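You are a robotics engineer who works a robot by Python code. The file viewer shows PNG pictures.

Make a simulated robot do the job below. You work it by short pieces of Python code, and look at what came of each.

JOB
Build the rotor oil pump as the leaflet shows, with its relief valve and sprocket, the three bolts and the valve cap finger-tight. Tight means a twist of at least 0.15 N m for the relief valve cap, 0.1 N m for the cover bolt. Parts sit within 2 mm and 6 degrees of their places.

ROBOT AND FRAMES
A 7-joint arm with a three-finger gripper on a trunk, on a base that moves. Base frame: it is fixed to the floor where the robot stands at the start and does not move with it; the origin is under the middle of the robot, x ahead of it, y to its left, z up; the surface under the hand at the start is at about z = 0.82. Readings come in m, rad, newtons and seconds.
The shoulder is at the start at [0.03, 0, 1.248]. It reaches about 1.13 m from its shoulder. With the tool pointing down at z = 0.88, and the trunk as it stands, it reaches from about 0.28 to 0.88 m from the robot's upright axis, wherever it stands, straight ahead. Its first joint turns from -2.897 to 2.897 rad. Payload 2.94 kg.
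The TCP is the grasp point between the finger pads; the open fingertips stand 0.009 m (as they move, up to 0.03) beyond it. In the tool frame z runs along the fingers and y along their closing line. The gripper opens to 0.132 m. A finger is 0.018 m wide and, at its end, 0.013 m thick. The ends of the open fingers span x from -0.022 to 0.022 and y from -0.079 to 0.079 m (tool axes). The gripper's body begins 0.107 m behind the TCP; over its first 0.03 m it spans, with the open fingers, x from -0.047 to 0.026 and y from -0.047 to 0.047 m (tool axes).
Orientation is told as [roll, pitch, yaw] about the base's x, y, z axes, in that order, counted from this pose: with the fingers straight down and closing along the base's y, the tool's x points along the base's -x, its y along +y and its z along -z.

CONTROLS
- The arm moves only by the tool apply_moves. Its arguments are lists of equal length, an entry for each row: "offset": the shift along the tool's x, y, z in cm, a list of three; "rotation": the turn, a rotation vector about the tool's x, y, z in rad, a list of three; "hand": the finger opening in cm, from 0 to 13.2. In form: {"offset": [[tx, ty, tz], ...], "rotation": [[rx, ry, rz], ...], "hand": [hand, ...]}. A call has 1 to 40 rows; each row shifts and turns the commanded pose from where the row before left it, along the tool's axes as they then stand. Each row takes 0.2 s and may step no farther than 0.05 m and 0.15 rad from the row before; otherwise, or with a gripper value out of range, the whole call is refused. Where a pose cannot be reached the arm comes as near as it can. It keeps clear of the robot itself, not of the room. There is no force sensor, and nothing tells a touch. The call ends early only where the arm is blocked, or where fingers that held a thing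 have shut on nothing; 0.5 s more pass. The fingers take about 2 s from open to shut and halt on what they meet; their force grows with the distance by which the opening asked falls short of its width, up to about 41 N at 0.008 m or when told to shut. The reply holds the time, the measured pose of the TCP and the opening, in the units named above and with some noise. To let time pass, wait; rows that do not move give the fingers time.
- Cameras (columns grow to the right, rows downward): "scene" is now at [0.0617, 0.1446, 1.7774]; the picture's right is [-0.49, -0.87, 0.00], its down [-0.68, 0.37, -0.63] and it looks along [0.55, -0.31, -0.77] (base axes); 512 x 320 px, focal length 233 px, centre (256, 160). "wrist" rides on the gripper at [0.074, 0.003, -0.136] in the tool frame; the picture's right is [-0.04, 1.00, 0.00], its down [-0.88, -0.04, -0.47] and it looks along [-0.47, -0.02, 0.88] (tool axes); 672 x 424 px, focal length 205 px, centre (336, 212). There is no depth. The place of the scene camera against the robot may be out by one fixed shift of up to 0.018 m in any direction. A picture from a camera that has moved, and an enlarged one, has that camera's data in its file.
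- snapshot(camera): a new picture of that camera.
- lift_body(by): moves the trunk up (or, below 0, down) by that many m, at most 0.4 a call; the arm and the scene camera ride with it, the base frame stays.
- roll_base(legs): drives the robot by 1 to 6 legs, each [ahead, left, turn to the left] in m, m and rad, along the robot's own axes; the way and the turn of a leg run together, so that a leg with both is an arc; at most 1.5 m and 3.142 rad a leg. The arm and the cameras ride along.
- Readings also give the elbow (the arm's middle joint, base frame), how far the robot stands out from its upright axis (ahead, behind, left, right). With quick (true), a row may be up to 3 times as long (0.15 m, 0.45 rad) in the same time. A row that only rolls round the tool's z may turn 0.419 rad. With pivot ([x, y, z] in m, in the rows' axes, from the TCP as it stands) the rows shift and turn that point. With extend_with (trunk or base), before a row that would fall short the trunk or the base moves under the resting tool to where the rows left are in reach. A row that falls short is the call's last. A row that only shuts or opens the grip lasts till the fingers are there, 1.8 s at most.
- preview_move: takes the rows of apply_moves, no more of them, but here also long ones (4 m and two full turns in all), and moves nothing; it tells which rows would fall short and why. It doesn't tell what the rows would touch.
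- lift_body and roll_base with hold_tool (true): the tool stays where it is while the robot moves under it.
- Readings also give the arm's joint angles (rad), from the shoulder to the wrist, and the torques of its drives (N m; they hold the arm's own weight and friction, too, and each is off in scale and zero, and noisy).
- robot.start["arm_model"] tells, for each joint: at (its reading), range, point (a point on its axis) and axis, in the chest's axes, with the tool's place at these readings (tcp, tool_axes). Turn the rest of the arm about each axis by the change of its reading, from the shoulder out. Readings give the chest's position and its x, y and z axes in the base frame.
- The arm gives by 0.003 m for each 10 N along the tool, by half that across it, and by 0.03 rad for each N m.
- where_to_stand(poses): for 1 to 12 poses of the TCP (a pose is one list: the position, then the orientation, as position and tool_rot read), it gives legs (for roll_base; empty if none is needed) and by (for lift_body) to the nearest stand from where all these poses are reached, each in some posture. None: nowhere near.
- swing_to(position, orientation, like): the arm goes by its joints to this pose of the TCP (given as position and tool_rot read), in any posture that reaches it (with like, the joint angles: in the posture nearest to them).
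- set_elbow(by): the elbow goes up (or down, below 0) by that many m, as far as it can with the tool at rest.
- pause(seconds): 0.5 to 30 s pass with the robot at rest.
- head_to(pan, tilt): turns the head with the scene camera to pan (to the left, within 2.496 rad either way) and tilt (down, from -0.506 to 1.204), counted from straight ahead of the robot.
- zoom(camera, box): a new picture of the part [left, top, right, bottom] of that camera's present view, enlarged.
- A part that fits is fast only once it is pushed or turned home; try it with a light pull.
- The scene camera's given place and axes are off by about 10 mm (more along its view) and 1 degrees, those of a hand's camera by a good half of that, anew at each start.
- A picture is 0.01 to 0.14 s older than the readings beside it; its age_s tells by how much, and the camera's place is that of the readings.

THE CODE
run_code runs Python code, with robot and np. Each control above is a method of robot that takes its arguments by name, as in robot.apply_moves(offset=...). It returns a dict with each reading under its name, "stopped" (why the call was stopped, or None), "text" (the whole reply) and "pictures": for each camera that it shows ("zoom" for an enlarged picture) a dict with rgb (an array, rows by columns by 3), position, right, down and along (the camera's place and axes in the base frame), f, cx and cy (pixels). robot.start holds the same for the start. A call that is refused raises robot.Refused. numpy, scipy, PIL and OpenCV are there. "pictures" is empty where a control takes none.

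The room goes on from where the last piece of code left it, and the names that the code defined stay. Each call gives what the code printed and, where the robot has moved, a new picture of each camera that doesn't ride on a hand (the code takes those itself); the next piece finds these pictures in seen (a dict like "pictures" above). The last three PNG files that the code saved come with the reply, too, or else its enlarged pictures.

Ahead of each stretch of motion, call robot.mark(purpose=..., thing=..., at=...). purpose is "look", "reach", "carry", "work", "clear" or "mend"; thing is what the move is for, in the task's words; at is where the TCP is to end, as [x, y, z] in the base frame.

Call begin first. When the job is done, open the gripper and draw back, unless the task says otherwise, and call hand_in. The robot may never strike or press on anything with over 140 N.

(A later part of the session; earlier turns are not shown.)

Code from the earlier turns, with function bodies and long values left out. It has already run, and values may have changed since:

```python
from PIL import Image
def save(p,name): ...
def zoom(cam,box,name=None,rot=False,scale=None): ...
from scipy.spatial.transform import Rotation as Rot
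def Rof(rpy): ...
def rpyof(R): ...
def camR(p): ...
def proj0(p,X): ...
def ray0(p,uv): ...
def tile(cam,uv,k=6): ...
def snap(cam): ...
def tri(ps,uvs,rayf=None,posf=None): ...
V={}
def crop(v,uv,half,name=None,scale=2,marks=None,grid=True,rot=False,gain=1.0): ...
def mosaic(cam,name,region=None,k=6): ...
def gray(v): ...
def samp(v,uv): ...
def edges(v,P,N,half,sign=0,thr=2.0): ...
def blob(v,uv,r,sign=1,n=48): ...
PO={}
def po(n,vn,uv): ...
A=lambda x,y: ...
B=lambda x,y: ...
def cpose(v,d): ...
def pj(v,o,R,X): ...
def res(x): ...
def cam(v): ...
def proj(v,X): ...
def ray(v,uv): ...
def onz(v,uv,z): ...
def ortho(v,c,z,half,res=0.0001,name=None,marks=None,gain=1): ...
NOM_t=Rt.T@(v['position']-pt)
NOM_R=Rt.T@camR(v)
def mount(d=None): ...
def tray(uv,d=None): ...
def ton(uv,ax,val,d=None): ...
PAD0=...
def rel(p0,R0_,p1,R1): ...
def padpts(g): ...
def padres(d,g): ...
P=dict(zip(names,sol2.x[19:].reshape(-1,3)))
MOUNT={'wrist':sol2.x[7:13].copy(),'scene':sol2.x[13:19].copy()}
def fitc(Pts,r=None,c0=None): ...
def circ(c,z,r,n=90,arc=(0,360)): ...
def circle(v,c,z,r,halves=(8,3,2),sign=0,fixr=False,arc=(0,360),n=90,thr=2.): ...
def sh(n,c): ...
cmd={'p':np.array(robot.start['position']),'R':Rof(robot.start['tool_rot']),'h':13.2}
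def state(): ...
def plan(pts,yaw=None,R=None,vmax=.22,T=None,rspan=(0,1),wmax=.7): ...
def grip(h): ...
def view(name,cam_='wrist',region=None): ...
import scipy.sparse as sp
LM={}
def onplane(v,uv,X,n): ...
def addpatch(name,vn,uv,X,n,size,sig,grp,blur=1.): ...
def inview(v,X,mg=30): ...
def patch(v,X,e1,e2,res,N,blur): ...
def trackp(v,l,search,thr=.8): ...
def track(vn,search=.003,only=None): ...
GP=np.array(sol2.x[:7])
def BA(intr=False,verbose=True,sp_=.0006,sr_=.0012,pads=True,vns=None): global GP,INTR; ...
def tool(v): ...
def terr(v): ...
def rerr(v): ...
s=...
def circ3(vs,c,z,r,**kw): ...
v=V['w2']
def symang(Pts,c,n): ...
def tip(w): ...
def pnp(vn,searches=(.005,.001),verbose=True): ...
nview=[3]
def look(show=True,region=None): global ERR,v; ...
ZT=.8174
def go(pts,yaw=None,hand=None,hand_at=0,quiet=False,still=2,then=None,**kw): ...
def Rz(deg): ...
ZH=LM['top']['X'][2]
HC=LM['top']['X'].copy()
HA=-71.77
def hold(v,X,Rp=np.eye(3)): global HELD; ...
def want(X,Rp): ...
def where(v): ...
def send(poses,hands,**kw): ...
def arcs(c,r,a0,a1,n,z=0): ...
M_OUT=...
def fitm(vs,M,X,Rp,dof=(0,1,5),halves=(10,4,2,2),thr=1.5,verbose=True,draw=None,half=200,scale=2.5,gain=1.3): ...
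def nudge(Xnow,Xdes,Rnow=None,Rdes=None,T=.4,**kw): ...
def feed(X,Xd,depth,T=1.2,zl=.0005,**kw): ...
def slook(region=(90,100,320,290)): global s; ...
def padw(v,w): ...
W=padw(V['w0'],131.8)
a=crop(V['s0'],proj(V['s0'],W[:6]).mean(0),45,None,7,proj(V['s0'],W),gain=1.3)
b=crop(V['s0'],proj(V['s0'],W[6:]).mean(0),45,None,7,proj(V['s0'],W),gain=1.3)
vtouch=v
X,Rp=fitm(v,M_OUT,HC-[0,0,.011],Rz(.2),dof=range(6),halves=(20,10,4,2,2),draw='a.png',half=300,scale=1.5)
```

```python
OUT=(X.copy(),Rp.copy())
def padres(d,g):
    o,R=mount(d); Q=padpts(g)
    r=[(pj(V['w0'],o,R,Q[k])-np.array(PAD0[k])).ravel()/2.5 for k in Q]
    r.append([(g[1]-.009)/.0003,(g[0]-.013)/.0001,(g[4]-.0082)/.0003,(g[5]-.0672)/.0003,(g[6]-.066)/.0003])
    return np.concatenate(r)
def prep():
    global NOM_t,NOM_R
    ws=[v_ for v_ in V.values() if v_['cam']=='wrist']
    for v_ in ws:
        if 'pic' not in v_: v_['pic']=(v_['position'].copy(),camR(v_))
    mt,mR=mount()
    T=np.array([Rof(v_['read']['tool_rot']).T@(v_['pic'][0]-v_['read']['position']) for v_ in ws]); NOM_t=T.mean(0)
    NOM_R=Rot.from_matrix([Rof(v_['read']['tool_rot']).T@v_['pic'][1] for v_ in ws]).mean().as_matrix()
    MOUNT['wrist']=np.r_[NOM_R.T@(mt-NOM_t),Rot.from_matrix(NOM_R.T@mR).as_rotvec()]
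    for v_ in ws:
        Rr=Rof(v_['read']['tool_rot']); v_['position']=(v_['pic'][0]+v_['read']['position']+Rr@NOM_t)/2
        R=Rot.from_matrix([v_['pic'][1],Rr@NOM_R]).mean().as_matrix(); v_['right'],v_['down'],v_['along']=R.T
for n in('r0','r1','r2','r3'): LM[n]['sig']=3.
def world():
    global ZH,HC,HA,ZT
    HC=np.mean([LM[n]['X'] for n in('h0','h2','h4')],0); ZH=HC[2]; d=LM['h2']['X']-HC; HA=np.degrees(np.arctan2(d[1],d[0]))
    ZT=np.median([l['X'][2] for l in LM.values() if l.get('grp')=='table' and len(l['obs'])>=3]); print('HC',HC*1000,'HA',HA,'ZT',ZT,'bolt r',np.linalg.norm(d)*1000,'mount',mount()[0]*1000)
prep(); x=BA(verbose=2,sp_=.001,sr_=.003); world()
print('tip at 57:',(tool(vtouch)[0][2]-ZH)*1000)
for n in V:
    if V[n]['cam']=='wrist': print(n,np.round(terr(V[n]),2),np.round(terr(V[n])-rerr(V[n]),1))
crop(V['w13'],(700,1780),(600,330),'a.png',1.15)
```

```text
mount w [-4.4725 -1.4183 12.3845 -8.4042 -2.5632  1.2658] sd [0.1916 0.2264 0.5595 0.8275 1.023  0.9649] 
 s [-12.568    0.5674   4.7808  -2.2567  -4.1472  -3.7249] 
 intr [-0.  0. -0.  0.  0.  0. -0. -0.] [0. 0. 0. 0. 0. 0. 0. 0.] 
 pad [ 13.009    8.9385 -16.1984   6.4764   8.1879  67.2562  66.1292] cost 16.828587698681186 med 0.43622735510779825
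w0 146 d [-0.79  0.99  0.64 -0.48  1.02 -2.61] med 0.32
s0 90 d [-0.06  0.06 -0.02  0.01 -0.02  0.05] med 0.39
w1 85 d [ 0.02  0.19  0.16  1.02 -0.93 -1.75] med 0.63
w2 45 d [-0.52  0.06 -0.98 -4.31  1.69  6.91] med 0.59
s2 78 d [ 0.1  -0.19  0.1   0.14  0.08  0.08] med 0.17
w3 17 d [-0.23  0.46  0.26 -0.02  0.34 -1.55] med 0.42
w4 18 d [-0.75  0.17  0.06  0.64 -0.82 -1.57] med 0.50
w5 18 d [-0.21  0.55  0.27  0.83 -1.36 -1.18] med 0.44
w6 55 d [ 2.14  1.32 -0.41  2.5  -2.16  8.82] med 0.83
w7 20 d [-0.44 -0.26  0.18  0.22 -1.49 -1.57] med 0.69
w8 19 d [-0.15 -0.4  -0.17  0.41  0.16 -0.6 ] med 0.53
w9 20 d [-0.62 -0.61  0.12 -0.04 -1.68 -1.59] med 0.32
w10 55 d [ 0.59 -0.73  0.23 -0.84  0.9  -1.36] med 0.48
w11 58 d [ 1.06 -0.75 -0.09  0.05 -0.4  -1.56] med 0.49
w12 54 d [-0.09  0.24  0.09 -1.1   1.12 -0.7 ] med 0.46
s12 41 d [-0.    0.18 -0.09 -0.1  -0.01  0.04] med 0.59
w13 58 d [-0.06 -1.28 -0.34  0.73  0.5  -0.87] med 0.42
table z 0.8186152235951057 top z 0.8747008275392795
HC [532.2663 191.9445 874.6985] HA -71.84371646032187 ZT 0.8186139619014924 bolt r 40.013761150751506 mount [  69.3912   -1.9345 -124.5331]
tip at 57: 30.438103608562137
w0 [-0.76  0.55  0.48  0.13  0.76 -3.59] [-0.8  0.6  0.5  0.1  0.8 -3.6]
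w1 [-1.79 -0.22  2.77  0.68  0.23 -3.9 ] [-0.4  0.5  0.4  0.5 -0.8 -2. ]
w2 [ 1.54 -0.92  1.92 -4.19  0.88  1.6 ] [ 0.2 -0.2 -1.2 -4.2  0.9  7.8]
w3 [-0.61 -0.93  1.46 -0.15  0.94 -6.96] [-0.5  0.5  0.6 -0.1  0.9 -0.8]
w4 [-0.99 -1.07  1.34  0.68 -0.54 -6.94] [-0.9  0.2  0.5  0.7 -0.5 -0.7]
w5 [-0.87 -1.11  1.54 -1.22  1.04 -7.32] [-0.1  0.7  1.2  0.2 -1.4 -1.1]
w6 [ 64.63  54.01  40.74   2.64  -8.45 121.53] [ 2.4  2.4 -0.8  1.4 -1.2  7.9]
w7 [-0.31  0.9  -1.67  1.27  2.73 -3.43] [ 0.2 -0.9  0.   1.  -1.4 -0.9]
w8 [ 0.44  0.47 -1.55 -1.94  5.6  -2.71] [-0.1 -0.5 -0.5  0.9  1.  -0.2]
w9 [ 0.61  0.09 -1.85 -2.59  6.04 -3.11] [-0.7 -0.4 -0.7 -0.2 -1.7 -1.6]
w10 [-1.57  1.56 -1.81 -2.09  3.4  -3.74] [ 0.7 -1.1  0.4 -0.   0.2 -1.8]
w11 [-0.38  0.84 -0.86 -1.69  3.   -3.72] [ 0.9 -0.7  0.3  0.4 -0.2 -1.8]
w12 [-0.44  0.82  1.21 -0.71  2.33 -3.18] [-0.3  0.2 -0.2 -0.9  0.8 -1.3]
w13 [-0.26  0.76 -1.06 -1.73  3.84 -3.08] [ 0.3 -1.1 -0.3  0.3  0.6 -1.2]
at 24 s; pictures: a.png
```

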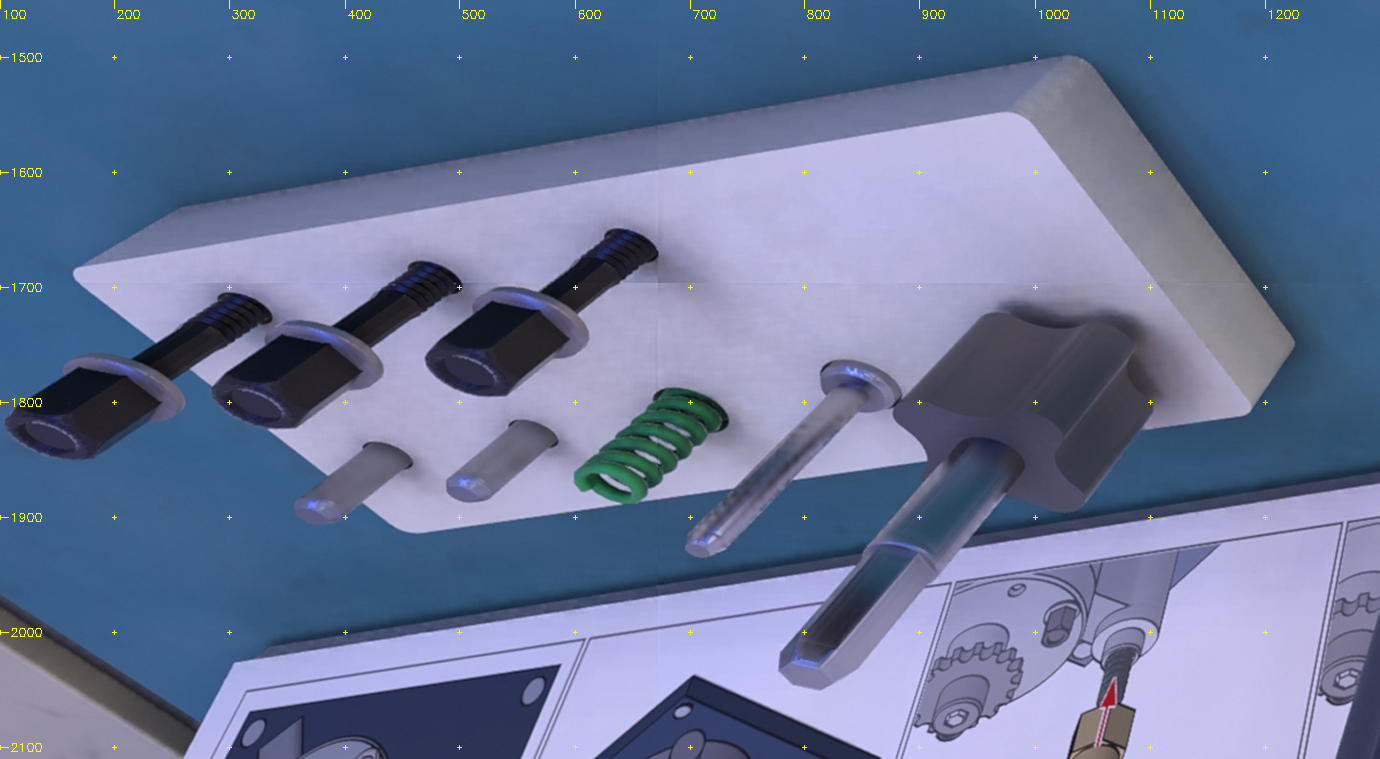

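```python
UNS={'w1','w2','w6','w3'}
def BA(verbose=True,sp_=.0006,sr_=.0012):
    global GP
    vns=[n for n in V if sum(n in l['obs'] for l in LM.values())>=4]
    lns=[n for n,l in LM.items() if sum(vn in l['obs'] for vn in vns)>=2]
    ob=[(i,j,*LM[ln]['obs'][vn],LM[ln]['sig']*LM[ln].get('k',{}).get(vn,1)) for i,vn in enumerate(vns) for j,ln in enumerate(lns) if vn in LM[ln]['obs']]; ob=np.array(ob); I=ob[:,0].astype(int); J=ob[:,1].astype(int)
    nv,nl=len(vns),len(lns); isw=np.array([V[n]['cam']=='wrist' for n in vns]); ci=np.where(isw,0,1); wv=np.array([.15 if n in UNS else 1 for n in vns])[:,None]
    O0=np.array([V[n]['position'] for n in vns]); RR=np.array([camR(V[n]) for n in vns]); F=np.array([[V[n]['f'],V[n]['cx'],V[n]['cy']] for n in vns])
    ng=19
    def unpack(x):
        m=x[:12].reshape(2,6)[ci]; d=x[ng:ng+6*nv].reshape(nv,6)
        O=O0+np.einsum('nij,nj->ni',RR,m[:,:3])+d[:,:3]; R=Rot.from_rotvec(d[:,3:]).as_matrix()@RR@Rot.from_rotvec(m[:,3:]).as_matrix()
        return O,R,d,x[ng+6*nv:].reshape(nl,3)
    def robs(x):
        O,R,d,X=unpack(x); c=np.einsum('ni,nij->nj',X[J]-O[I],R[I]); q=c[:,:2]/c[:,2:]
        return (q*F[I,:1]+F[I,1:]-ob[:,2:4])/ob[:,4:]
    groups=[[j for j,n in enumerate(lns) if LM[n].get('grp')=='table'],[j for j,n in enumerate(lns) if n in('h0','h1','h2','h3','h4','top')]]
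    def rpri(x):
        O,R,d,X=unpack(x)
        r=[x[:3]/[.005,.005,.01],x[3:6]/.01,x[6:9]/.015,x[9:12]/.017,(d*wv/np.r_[[sp_]*3,[sr_]*3]).ravel(),padres(x[:6],x[12:19])]
        for g_,s_ in zip(groups,(.00005,.00003)): r.append((X[g_,2]-X[g_,2].mean())/s_)
        return np.concatenate(r)
    x=np.r_[MOUNT['wrist'],MOUNT['scene'],GP,np.concatenate([V[n].get('d',np.zeros(6)) for n in vns]),np.concatenate([LM[n]['X'] for n in lns])]; nx=len(x); no=len(ob); rows=np.arange(2*no)
    for it in range(10):
        e=robs(x); w=1/np.sqrt(1+(e**2).sum(1)/(2+100*.3**it)); Rr=[];Cc=[];Vv=[]; h=1e-7
        def col(idx,cols):
            y=x.copy(); y[idx]+=h; Rr.append(rows); Cc.append(np.repeat(cols,2)); Vv.append((((robs(y)-e)/h)*w[:,None]).ravel())
        for k in range(12): col(k,np.full(no,k))
        for k in range(6): col(ng+6*np.arange(nv)+k,ng+6*I+k)
        for k in range(3): col(ng+6*nv+3*np.arange(nl)+k,ng+6*nv+3*J+k)
        Jo=sp.csr_matrix((np.concatenate(Vv),(np.concatenate(Rr),np.concatenate(Cc))),shape=(2*no,nx)); rp=rpri(x)
        if it==0: Jp=sp.csr_matrix(np.array([(rpri(x+h*np.eye(1,nx,k)[0])-rp)/h for k in range(nx)]).T)
        H=(Jo.T@Jo+Jp.T@Jp).toarray()+np.eye(nx)*1.; x=x-np.linalg.solve(H,Jo.T@(e*w[:,None]).ravel()+Jp.T@rp)
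    O,R,d,X=unpack(x); e=robs(x); en=np.linalg.norm(e,axis=1); sd=np.sqrt(np.diag(np.linalg.inv(H)))
    print('mount w',x[:6]*1e3,'sd',sd[:6]*1e3,'\n pad',x[12:19]*1e3,'cost',(padres(x[:6],x[12:19])**2).sum(),'med',np.median(en))
    MOUNT['wrist']=x[:6].copy(); MOUNT['scene']=x[6:12].copy(); GP=x[12:19].copy()
    for i,n in enumerate(vns): V[n]['pose']=(O[i],R[i]); V[n]['d']=d[i]
    for j,n in enumerate(lns): LM[n]['X']=X[j].copy(); LM[n]['sd']=sd[ng+6*nv+3*j:][:3]
BA(); world(); print('tip at 57:',(tool(vtouch)[0][2]-ZH)*1000)
def tri2(d): return tri([V[k] for k in d],list(d.values()),ray,lambda v:cam(v)[0])
A=lambda x,y:(100+x/1.15,1450+y/1.15)
po('d2','w0',(1490+288/2.4,1190+669/2.4)); po('b2','w0',(1490+394/2.4,1190+461/2.4))
for n,a in dict(shaft=(808,674),plun=(701,549),spring=(611,486),d1=(466,489),d2=(316,511),b1=(467,372),b2=(252,405),b3=(47,438),b1h=(631,248),b3h=(245,310),plh=(861,386)).items():
    po(n,'w13',A(*a)); X,e=tri2(PO[n]); P[n]=X; print(n,np.round(X*1000,1),np.round(np.array(e)*1000,2))
OUT=fitm(V['w13'],M_OUT,HC-[0,0,.011],Rz(.2),dof=(0,1,2,5))
ims=[ortho(V[n],P['shaft'],ZT+.037,.03,.00014,gain=1.4) for n in('w0','w13','s0')]; Image.fromarray(np.hstack(ims)).save('a.png')
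```

```text
mount w [-4.4747 -1.4346 12.3331 -8.4316 -2.6082  1.6735] sd [0.1364 0.2014 0.5578 0.4642 0.6559 0.8926] 
 pad [ 13.0109   8.942  -16.2044   6.4764   8.187   67.2755  66.1464] cost 17.268520448510618 med 0.41732714026013423
HC [532.3733 192.1636 874.608 ] HA -71.79545884017662 ZT 0.818514568541296 bolt r 40.024127177568666 mount [  69.43     -1.935  -124.5706]
tip at 57: 30.42959945104262
shaft [727.5 -18.9 898.5] [0.34 0.46 0.12]
plun [743.7 -66.7 870.1] [0.07 0.25 0.33]
spring [ 756.4 -104.7  851.8] [0.38 0.22 0.2 ]
d1 [ 767.7 -140.7  847.8] [0.22 0.19 0.04]
d2 [ 778.9 -174.9  847.6] [0.19 0.19]
b1 [707.4 -97.5 864. ] [0.24 0.3  0.09]
b2 [ 720.7 -139.   864.2] [0.01 0.01]
b3 [ 734.8 -180.8  864.1] [0.22 0.23 0.01]
b1h [707.6 -97.6 834.8] [0.35 0.07 0.33]
b3h [ 735.4 -181.4  834.6] [0.16 0.07 0.1 ]
plh [743.7 -66.7 834.8] [0.26 0.13 0.13]
fit [532.33 192.39 863.47] tilt [0. 0.] yaw 0.29 inl 101/105 med 0.14 sd [0.04 0.01 0.09 0.62]
at 24 s; pictures: a.png
```

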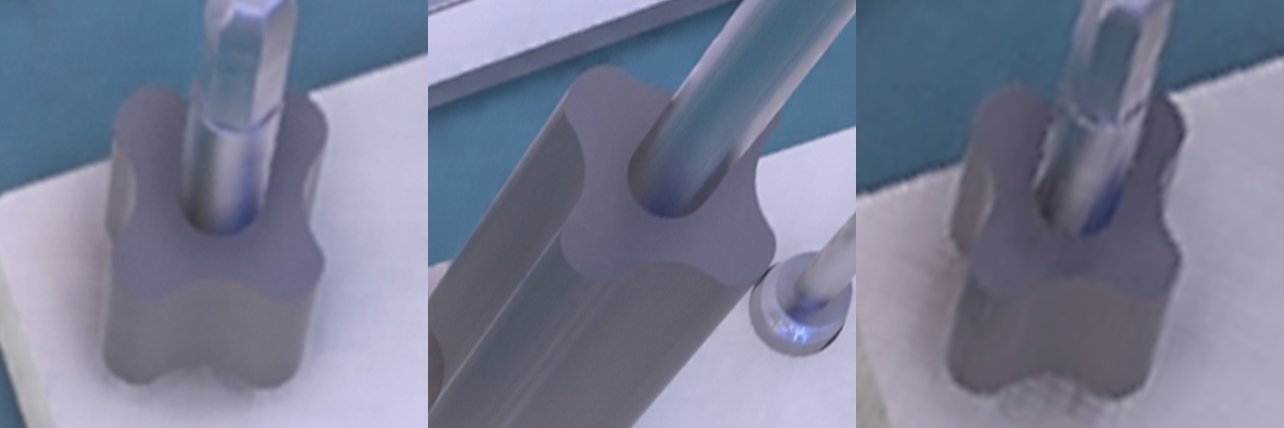

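```python
def inner(cl=.0004,n=96,z=0):
    t=np.linspace(0,2*np.pi,n,endpoint=False); c=.02453*np.exp(1j*t)+.0034*np.exp(5j*t); d=1j*(.02453*np.exp(1j*t)+5*.0034*np.exp(5j*t)); d/=abs(d); q=c+1j*d*(.00908+cl)
    return np.stack([q.real,q.imag,np.full(n,z),d.real,d.imag,0*t],1)
Xi,Ri=fitm([V['w13'],V['w0']],inner(),np.r_[P['shaft'][:2],.8585],Rz(44),dof=(0,1,2,5),halves=(8,5,3,2,2),thr=1,draw='a.png',half=130,scale=2.6)
ims=[ortho(V[n],P['shaft'],P['shaft'][2]-.0005,.01,.00005,gain=1.2) for n in('w0','w13','s0')]; Image.fromarray(np.hstack(ims)).save('b.png')
```

```text
fit [728.25 -19.29 858.61] tilt [0. 0.] yaw 43.17 inl 150/192 med 0.30 sd [0.07 0.05 0.05 2.34]
at 24 s; pictures: a.png, b.png
```

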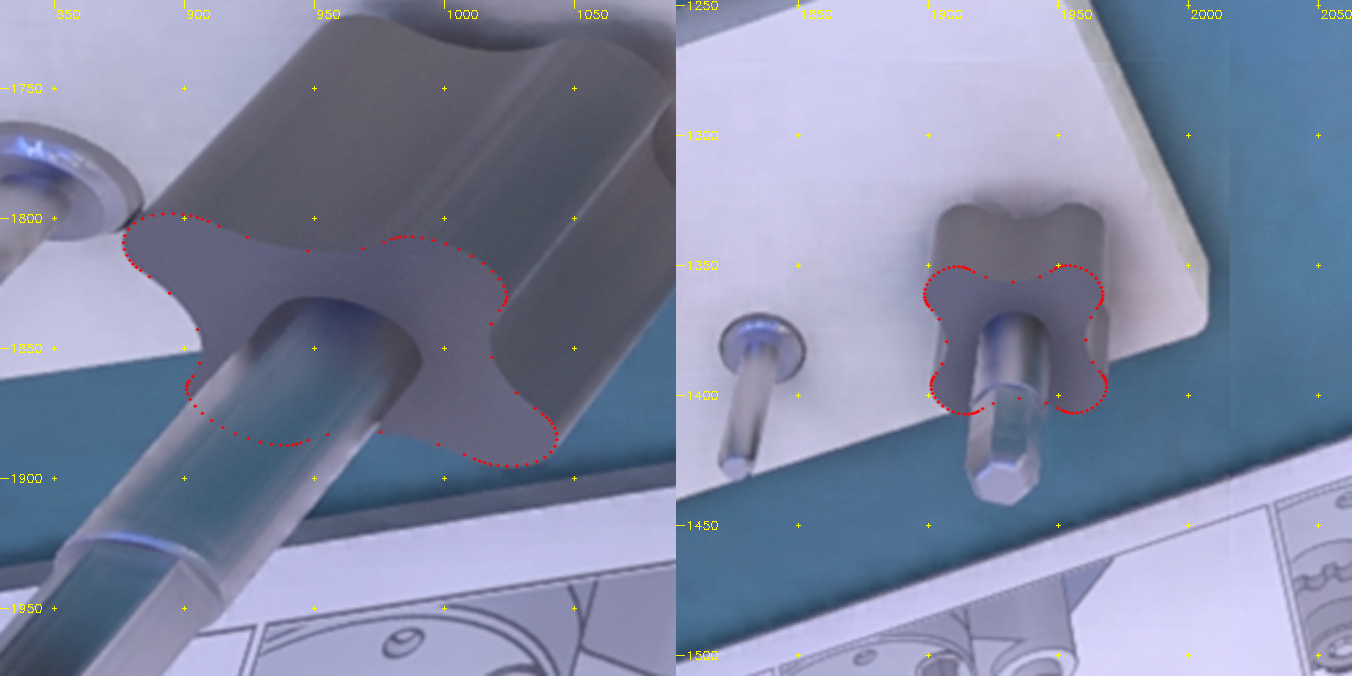

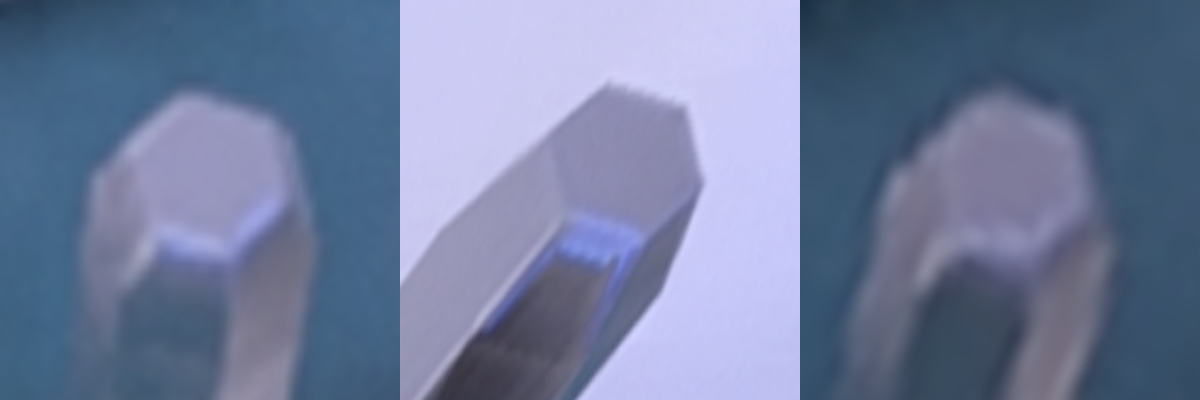

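```python
def tip(w): return (30.8-58+np.sqrt(58**2-(w/2-21.2)**2))/1000
ERR=terr(V['w13'])/1000; ERR[:3]=[-.0002,.0006,-.0012]
def Rt_(yaw): return Rof([0,0,np.radians(yaw)])
def Rc(yaw): return Rot.from_rotvec(-ERR[3:]).as_matrix()@Rt_(yaw)
tgt=np.array([.728,-.0191,.8586+.004+tip(10)])-Rt_(0)@[0,.00078,0]
robot.mark(purpose='reach',thing='inner rotor',at=tgt.tolist())
p=tgt-ERR[:3]
go([[*cmd['p'][:2],.965],[*p[:2],.965],[*p[:2],.925]],R=Rc(0),hand=3.0,hand_at=.12,vmax=.2,still=3); look()
Xi,Ri=fitm([v,V['w13']],inner(),Xi,Ri,dof=(0,1,2,5),halves=(5,3,2,2),thr=1,draw='b.png',half=130,scale=2.6)
```

```text
t 27.1 stopped None pos [0.7279, -0.0218, 0.9241] err mm [-0.3  -1.32 -0.9 ] rot [-0.002, 0.0, -0.003] cmd [ 0.0018 -0.0039  0.0018] w 0.0296 
  q [0.031, 0.773, 0.349, 1.257, 0.0, 0.756, -0.03] tau [-0.47, -34.41, -16.35, -8.49, 0.11, 0.08, 0.11] chest [0.0072, 0.0016, 1.247]
w14 {'leaf': 15, 'table': 12, 'r2': 1} med 0.54 sd [0.09 0.07 0.08 0.22 0.45 0.17]
 tool [728.41 -21.48 923.7 ] [-0.04 -0.   -0.12] err [ 0.21 -1.   -1.3  -2.54  3.85 -3.97] read [-0.3 -1.3 -0.9 -3.8  3.9 -4.8]
fit [728.28 -19.34 858.58] tilt [0. 0.] yaw 43.25 inl 157/192 med 0.40 sd [0.02 0.02 0.03 1.43]
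at 27 s; pictures: scene, a.png, b.png
```

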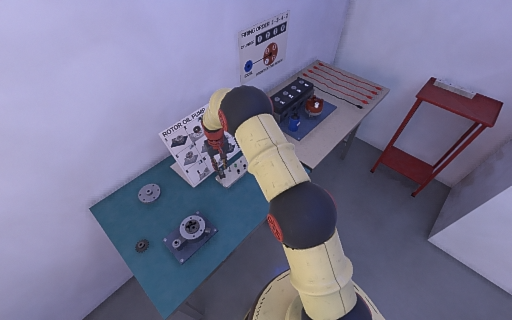

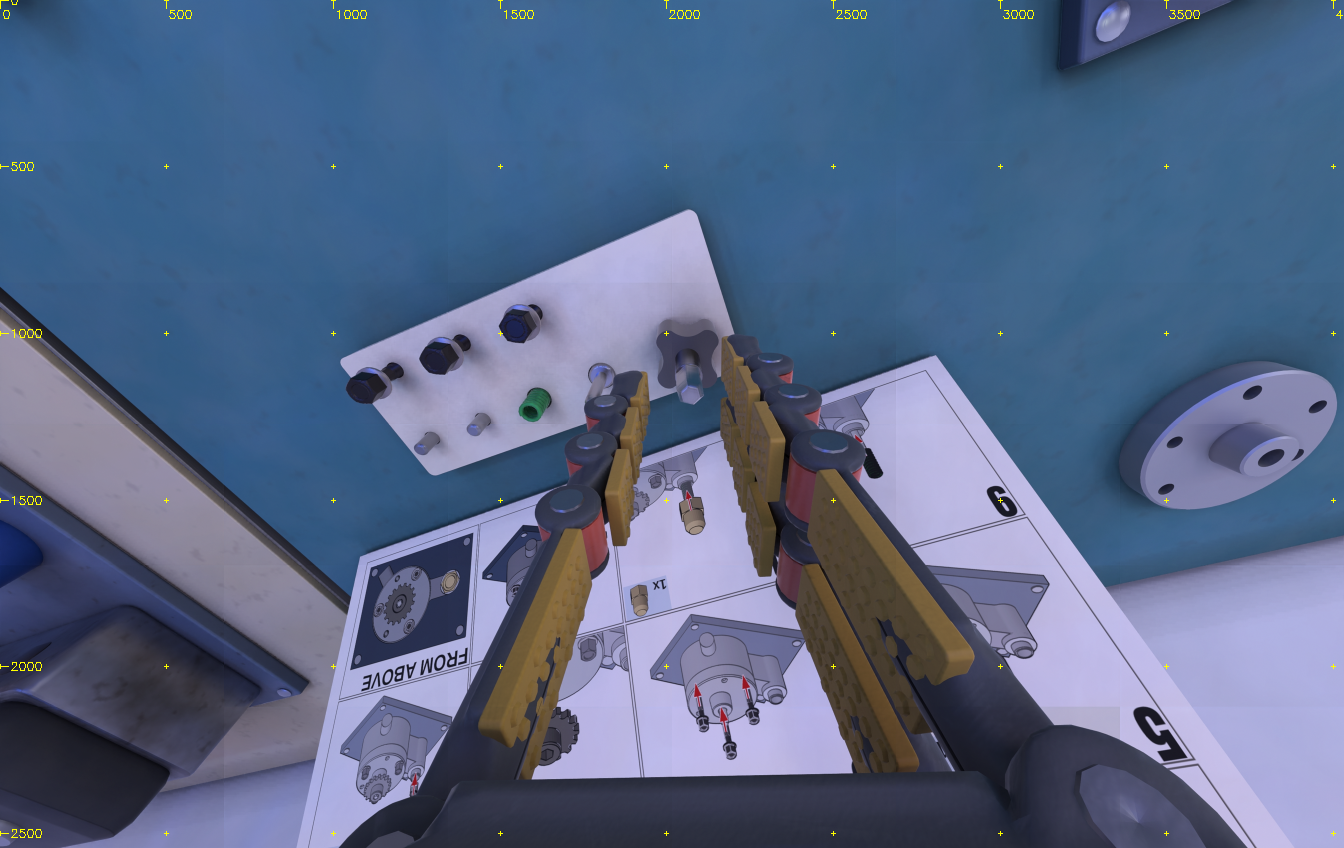

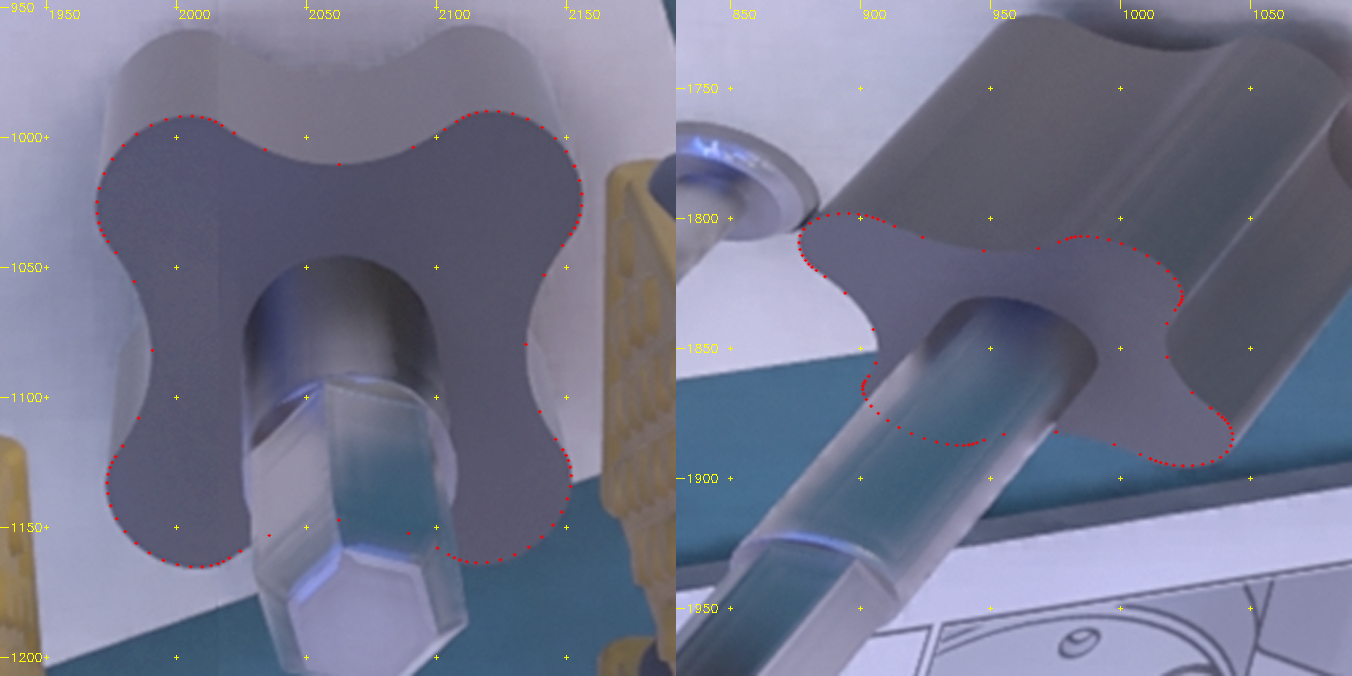

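```python
X1,R1=fitm([v,V['w13']],inner(.0003),Xi,Ri,dof=range(6),halves=(3,2,2),thr=1)
print(tri2({'w14':(1940+367/2.6,947+617/2.6),'w13':PO['shaft']['w13']}))
tgt=np.array([.7281,-.0192,.8586+.004+tip(10)])-Rt_(0)@[0,.00078,0]
p=tgt-ERR[:3]-[0,.0004,0]
go(p,T=.8,then=0); look(False); vg=v
Xi,Ri=fitm(v,inner(.0003),Xi,Ri,dof=(0,1,5),halves=(8,5,3,2,2),thr=1,draw='a.png',half=200,scale=2.6)
```

```text
fit [728.37 -19.35 858.54] tilt [-0.8 -1.8] yaw 43.23 inl 162/192 med 0.16 sd [0.02 0.02 0.02 1.41 1.45 1.15]
(array([ 0.7279, -0.0184,  0.8987]), [np.float64(0.00048336160536745004), np.float64(0.0004833616053675225)])
t 29.7 stopped None pos [0.7289, -0.0186, 0.8908] err mm [ 1.0054  0.7815 -1.5894] rot [-0.002, 0.002, -0.003] cmd [ 0.0018 -0.0039  0.0018] w 0.0101 
  q [0.028, 0.824, 0.361, 1.23, -0.002, 0.721, -0.026] tau [-0.16, -34.5, -16.88, -8.82, 0.09, 0.25, 0.17] chest [0.0075, 0.0016, 1.247]
w15 {'leaf': 12, 'table': 9} med 0.77 sd [0.12 0.09 0.12 0.35 0.73 0.21]
 tool [728.76 -19.75 890.36] [-0.1   0.1  -0.08] err [ 0.87 -0.37 -2.03 -3.48  5.57 -3.16] read [ 1.   0.8 -1.6 -3.8  5.9 -4.8]
fit [729.47 -20.14 858.58] tilt [0. 0.] yaw 42.23 inl 31/96 med 0.79 sd [0.03 0.03 2.18]
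at 30 s; pictures: scene, a.png
```

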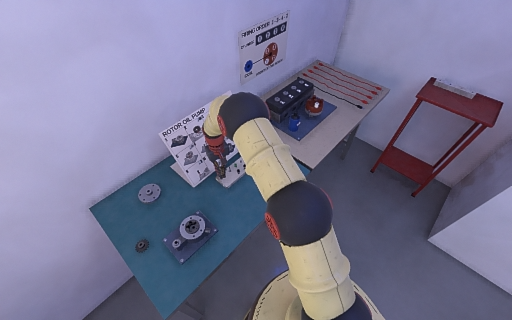

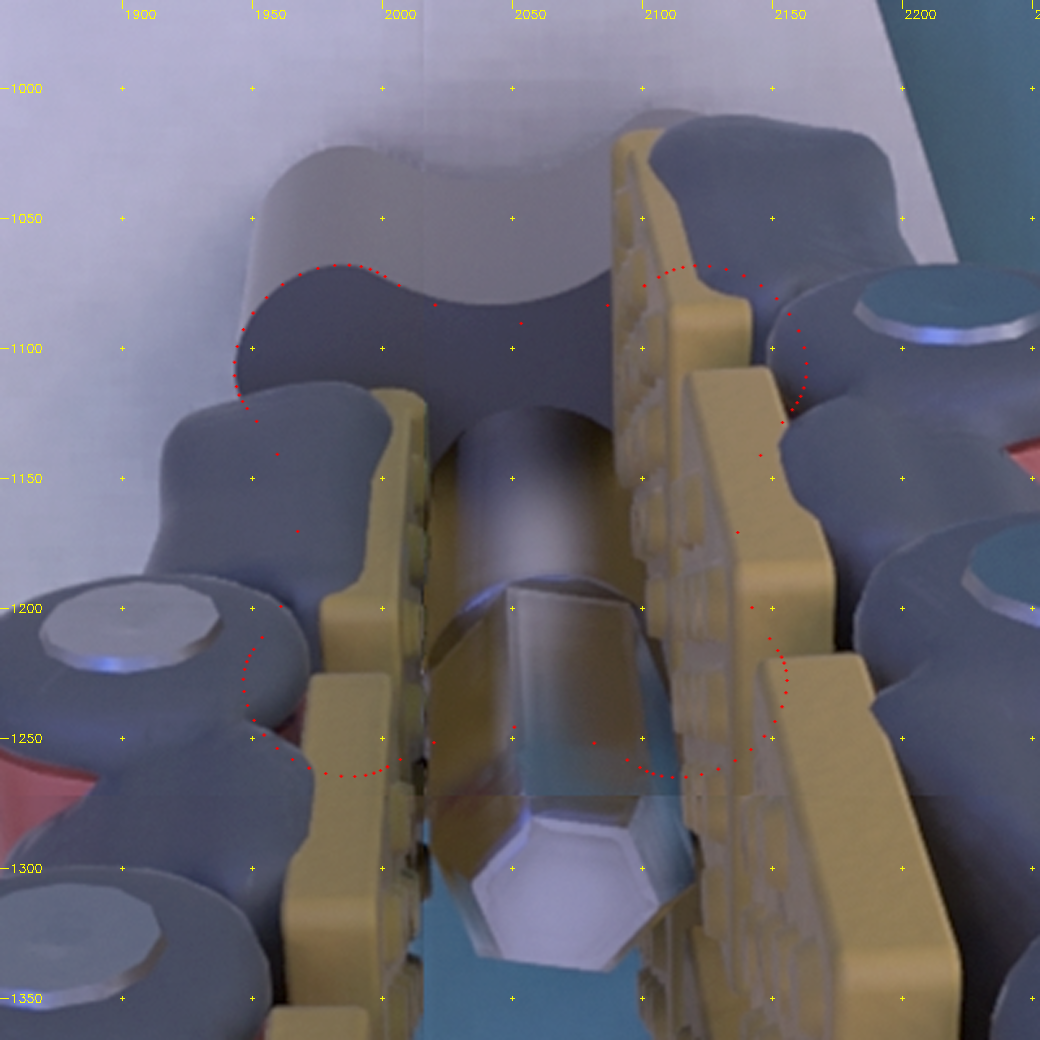

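```python
def seg(a,b,n,m=.15):
    a,b=np.array(a,float),np.array(b,float); t=np.linspace(m,1-m,n)[:,None]; d=(b-a)/np.linalg.norm(b-a); return np.hstack([a+t*(b-a),np.tile(d,(n,1))])
def hexm(r,z,a0=0,n=5,ks=range(6)): return np.vstack([seg(Rz(a0+60*k)@[r,0,z],Rz(a0+60*k+60)@[r,0,z],n) for k in ks])
sh('shaft',circle(V['w14'],X1,X1[2],.006,(3,2),arc=(110,250)))
Mi=inner(.0003,360); U=proj(v,X1+Mi[:,:3]@Rz(38).T); Mi=Mi[(U[:,0]<2082)&(U[:,1]<1108)]
M_IN=np.vstack([Mi,arcs((0,0),.0059,100,180,20)])
Xi,Ri=fitm(v,M_IN,X1,Rz(38),dof=(0,1,5),halves=(8,5,3,2,2),thr=1,draw='a.png',half=200,scale=2.6)
hv=np.array([(474,885),(529,818),(629,828),(662,903),(607,967),(490,956)])/2.6+[1853,966]
Hh=onz(v,hv,.8986); print(Hh.mean(0),np.linalg.norm(Hh-Hh.mean(0),axis=1),symang(Hh,Hh.mean(0),6))
hold(v,Xi,Ri); p,R=tool(v); print(R.T@(Hh.mean(0)-p))
crop(V['w14'],(2070,1170),60,'b.png',6,proj(V['w14'],X1+hexm(.0041,.04,13.2)[:,:3]))
```

```text
shaft (array([728.33, -19.4 , 858.54]), 'd=11.96 frac 1.00 rms 0.022')
fit [728.29 -18.97 858.54] tilt [0. 0.] yaw 49.55 inl 88/100 med 0.08 sd [0.03 0.02 2.76]
[ 0.7283 -0.019   0.8986] [0.0039 0.004  0.0041 0.0041 0.0041 0.0044] 19.655163188946343
held at [ 0.42  0.83 31.82] axis [    1.7    -1.7 -1000. ]
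[ 0.0004  0.0007 -0.0082]
at 30 s; pictures: a.png, b.png
```

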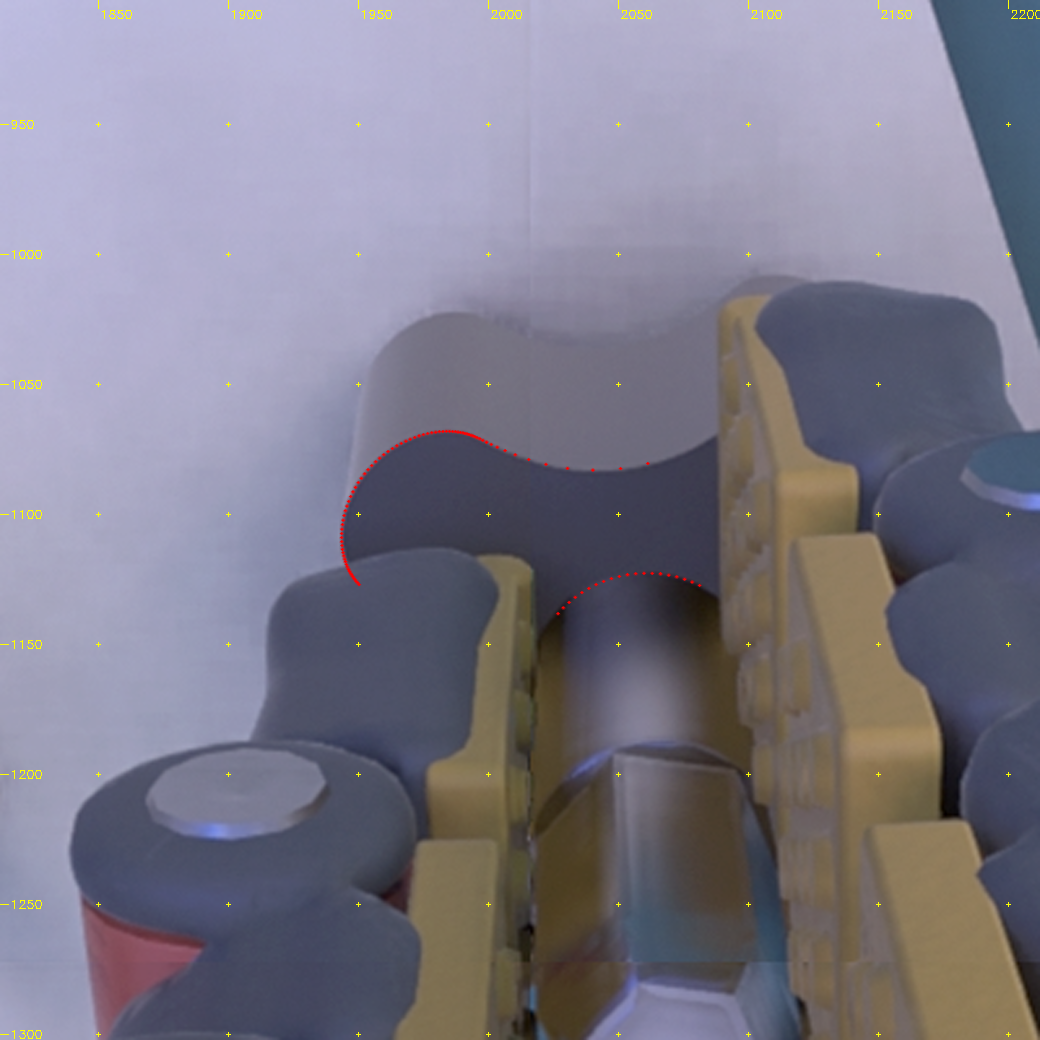

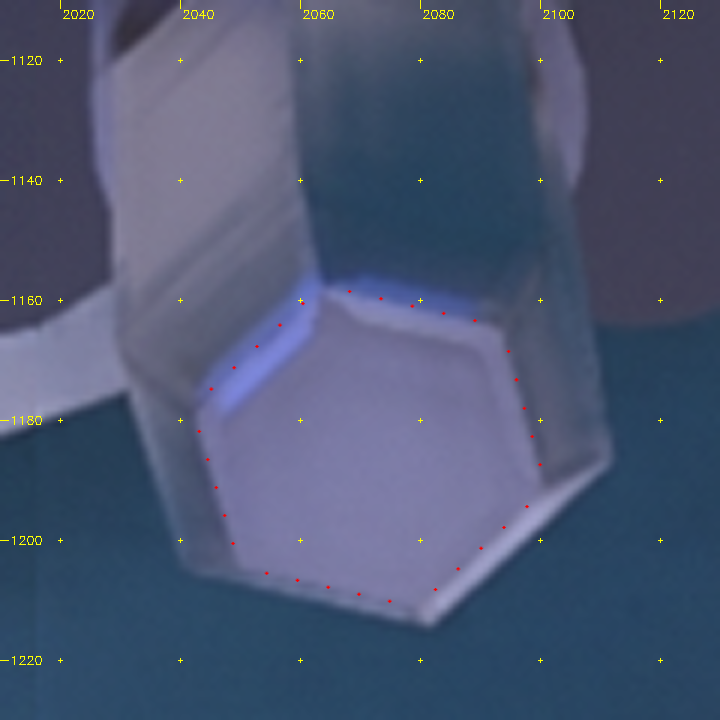

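```python
HS=HC+Rz(HA)@[.0034,0,0]; INT=HS+[0,0,.009]; RIN=Rz(HA+90.1)
ERR[:3]=[0,.0005,-.0012]; ERR[3:]=[-.002,.0038,-.0035]
p,R=want(INT+[0,0,.024],RIN)
robot.mark(purpose='carry',thing='inner rotor',at=(p-[0,0,.024]).tolist())
go([[*cmd['p'][:2],.98],[*p[:2],.98],p],R=R,vmax=.14,rspan=(.12,.9),still=3); look(); X,Rp=where(v)
X,Rp=fitm(v,M_IN,X,Rp,dof=(0,1,5),halves=(4,2,2),thr=1,draw='b.png',half=250,scale=2); print((X-INT)*1000)
```

```text
t 34.6 stopped None pos [0.5333, 0.1898, 0.94] err mm [-0.1371  2.2773 -0.6296] rot [0.001, 0.001, -0.543] cmd [ 0.002  -0.0005 -0.5432] w 0.0101 
  q [-0.358, 0.405, 0.534, 1.693, 0.003, 0.504, 0.897] tau [-0.28, -26.27, -14.81, -6.93, 0.16, 0.21, 0.12] chest [0.0062, 0.0034, 1.2462]
w16 {'h0': 1, 'h1': 1, 'valve': 1, 'top': 1, 'leaf': 8, 'table': 38, 'r0': 1, 'r3': 1} med 0.46 sd [0.03 0.03 0.04 0.11 0.14 0.07]
 tool [532.72 189.39 939.34] [  0.03   0.04 -31.08] err [-0.72  1.86 -1.29 -0.61  1.85  0.76] read [-0.1  2.3 -0.6 -0.   1.8  0.2]
part [532.77 190.34 907.52] tilt mrad [-1.9 -1.4] yaw 18.55
fit [532.87 190.29 907.52] tilt [-1.9 -1.5] yaw 20.13 inl 61/100 med 0.16 sd [0.02 0.03 3.  ]
[-0.5629  1.3585 23.9129]
at 35 s; pictures: scene, a.png, b.png
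```

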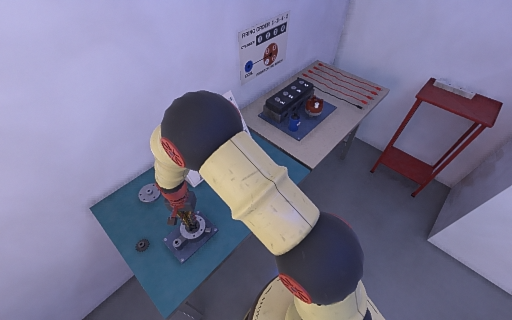

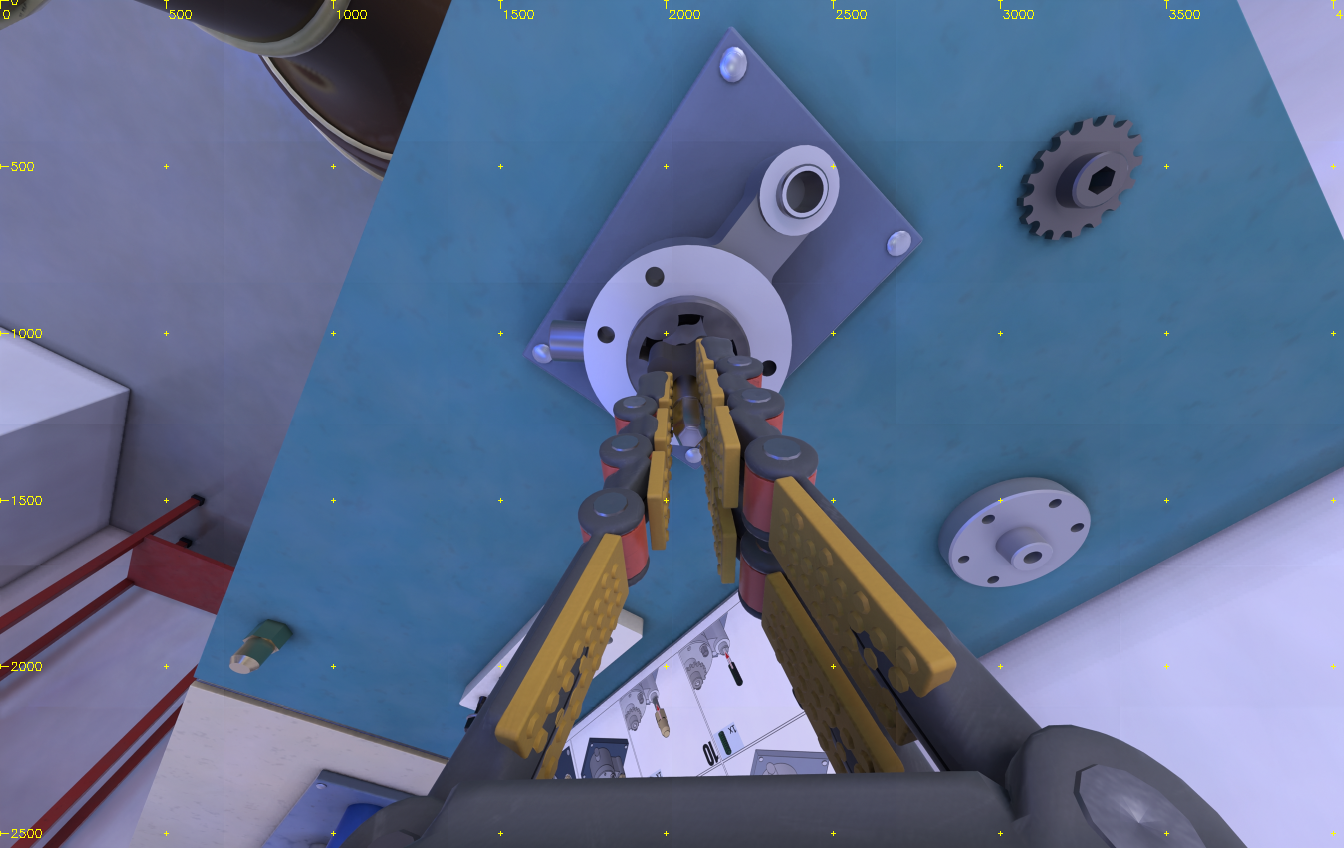

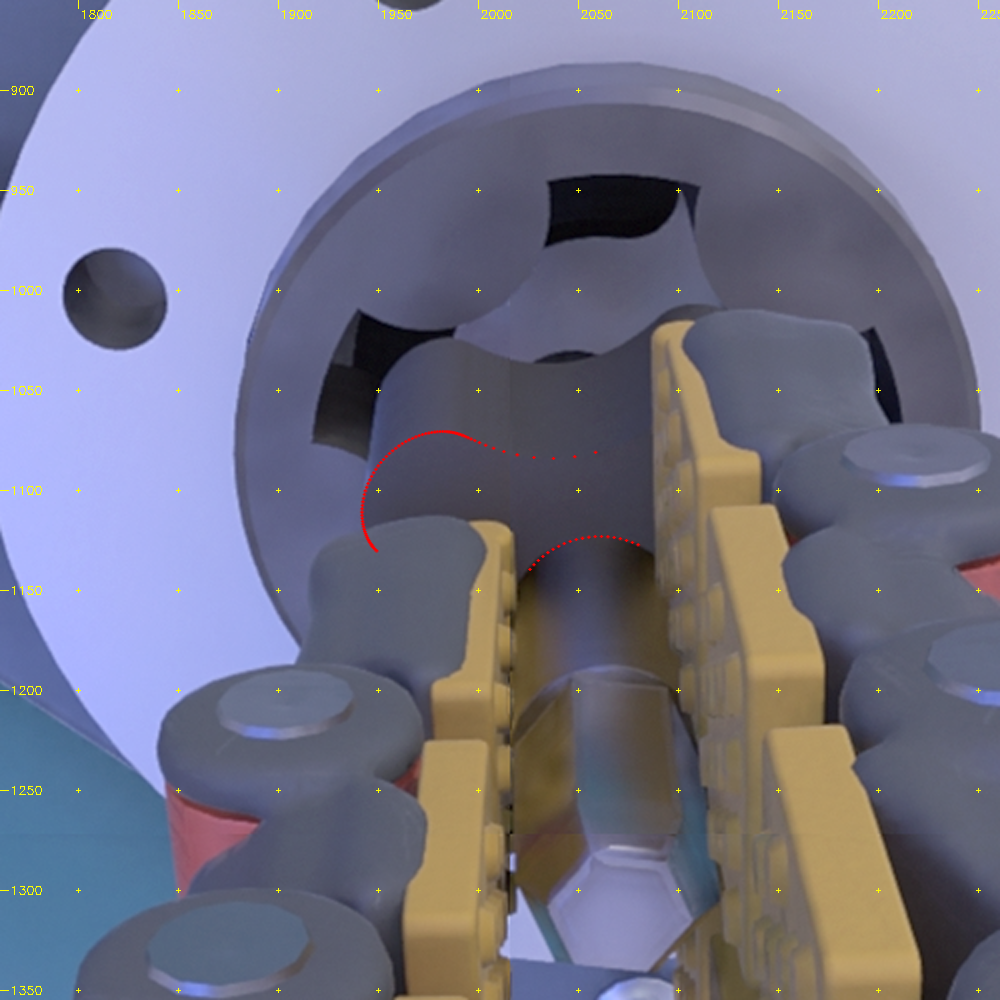

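```python
for n in V:
    if V[n]['cam']=='wrist': r=V[n]['read']; print(n,np.round(terr(V[n]),2),r['chest position'],r['chest axes'][2],np.round(V[n]['cmd'][0],4))
a=crop(vg,(2040,1190),(110,180),None,3,gain=1.5); b=crop(v,(2040,1190),(110,180),None,3,gain=1.5); Image.fromarray(np.hstack([a,b])).save('a.png')
Mb=Mi.copy(); Mb[:,2]=-.02; X,Rp=where(v)
for v_ in (vg,v):
    X,Rp=where(v_); X,Rp=fitm(v_,np.vstack([M_IN,Mb[::2]]),X,Rp,dof=(0,1,5),halves=(4,2,2),thr=.5,draw='b.png',half=150,scale=3)
fitm(v,M_OUT,*OUT,halves=(2,2))
```

```text
w0 [-0.51  0.63  0.37  0.27  0.73 -2.28] [0.005, 0.0008, 1.2462] [0.0036, 0.0011, 1.0] [0.5018 0.0322 1.1794]
w1 [-1.63  0.04  2.7   0.7   0.4  -2.65] [0.0054, 0.003, 1.2476] [0.0048, 0.0023, 1.0] [0.6   0.195 1.045]
w2 [ 1.61 -0.56  1.83 -4.27  1.08  2.81] [0.0074, 0.0042, 1.246] [0.0058, 0.0036, 1.0] [0.669 0.311 0.93 ]
w3 [-0.54 -0.54  1.35 -0.3   1.23 -5.82] [0.0078, 0.0043, 1.246] [0.0061, 0.0036, 1.0] [0.6725 0.3099 0.8563]
w4 [-0.92 -0.68  1.23  0.51 -0.22 -5.79] [0.0077, 0.0043, 1.246] [0.0061, 0.0036, 1.0] [0.6725 0.3099 0.8563]
w5 [-0.8  -0.73  1.42 -1.38  1.34 -6.17] [0.0077, 0.0041, 1.246] [0.0061, 0.0035, 1.0] [0.675 0.31  0.857]
w6 [ 64.73  54.29  40.66   2.66  -8.25 122.77] [0.0059, 0.0029, 1.2462] [0.004, 0.002, 1.0] [0.5344 0.1922 0.917 ]
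w7 [-0.23  1.23 -1.77  1.16  2.88 -2.2 ] [0.0078, 0.0033, 1.2468] [0.0056, 0.0031, 1.0] [0.6277 0.2591 0.8583]
w8 [ 0.52  0.81 -1.66 -2.05  5.72 -1.48] [0.0078, 0.0033, 1.2468] [0.0056, 0.0032, 1.0] [0.6279 0.2589 0.8525]
w9 [ 0.7   0.42 -1.95 -2.72  6.21 -1.88] [0.0082, 0.0034, 1.2468] [0.0059, 0.0032, 1.0] [0.6279 0.2589 0.8675]
w10 [-1.45  1.78 -1.91 -2.15  3.45 -2.48] [0.0052, 0.004, 1.2462] [0.0048, 0.0026, 1.0] [0.5336 0.1921 0.9128]
w11 [-0.26  1.07 -0.95 -1.74  3.06 -2.45] [0.0055, 0.004, 1.2462] [0.005, 0.0026, 1.0] [0.5355 0.1907 0.9098]
w12 [-0.32  1.05  1.11 -0.73  2.36 -1.9 ] [0.0048, 0.0031, 1.2472] [0.0036, 0.0022, 1.0] [0.5343 0.1914 0.9039]
w13 [-0.14  0.99 -1.16 -1.79  3.9  -1.81] [0.0065, 0.0027, 1.2469] [0.0048, 0.0026, 1.0] [0.5343 0.1914 0.9079]
w14 [ 0.21 -1.   -1.3  -2.54  3.85 -3.97] [0.0072, 0.0016, 1.247] [0.0064, 0.0007, 1.0] [ 0.7282 -0.0205  0.925 ]
w15 [ 0.87 -0.37 -2.03 -3.48  5.57 -3.16] [0.0075, 0.0016, 1.247] [0.0065, 0.0007, 1.0] [ 0.7279 -0.0194  0.8924]
w16 [-0.72  1.86 -1.29 -0.61  1.85  0.76] [0.0062, 0.0034, 1.2462] [0.0048, 0.0025, 1.0] [0.5334 0.1875 0.9406]
part [532.77 190.34 907.52] tilt mrad [-1.9 -1.4] yaw 18.55
part [728.29 -18.97 858.54] tilt mrad [-0.  0.] yaw 49.55
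fit [728.28 -18.98 858.54] tilt [-0.  0.] yaw 49.52 inl 115/140 med 0.23 sd [0.03 0.03 2.78]
part [532.77 190.34 907.52] tilt mrad [-1.9 -1.4] yaw 18.55
fit [532.85 190.27 907.52] tilt [-1.9 -1.4] yaw 20.03 inl 103/140 med 0.41 sd [0.02 0.03 2.87]
fit [532.33 192.34 863.47] tilt [0. 0.] yaw 0.30 inl 47/105 med 0.37 sd [0.02 0.03 1.52]
at 35 s; pictures: a.png, b.png
```

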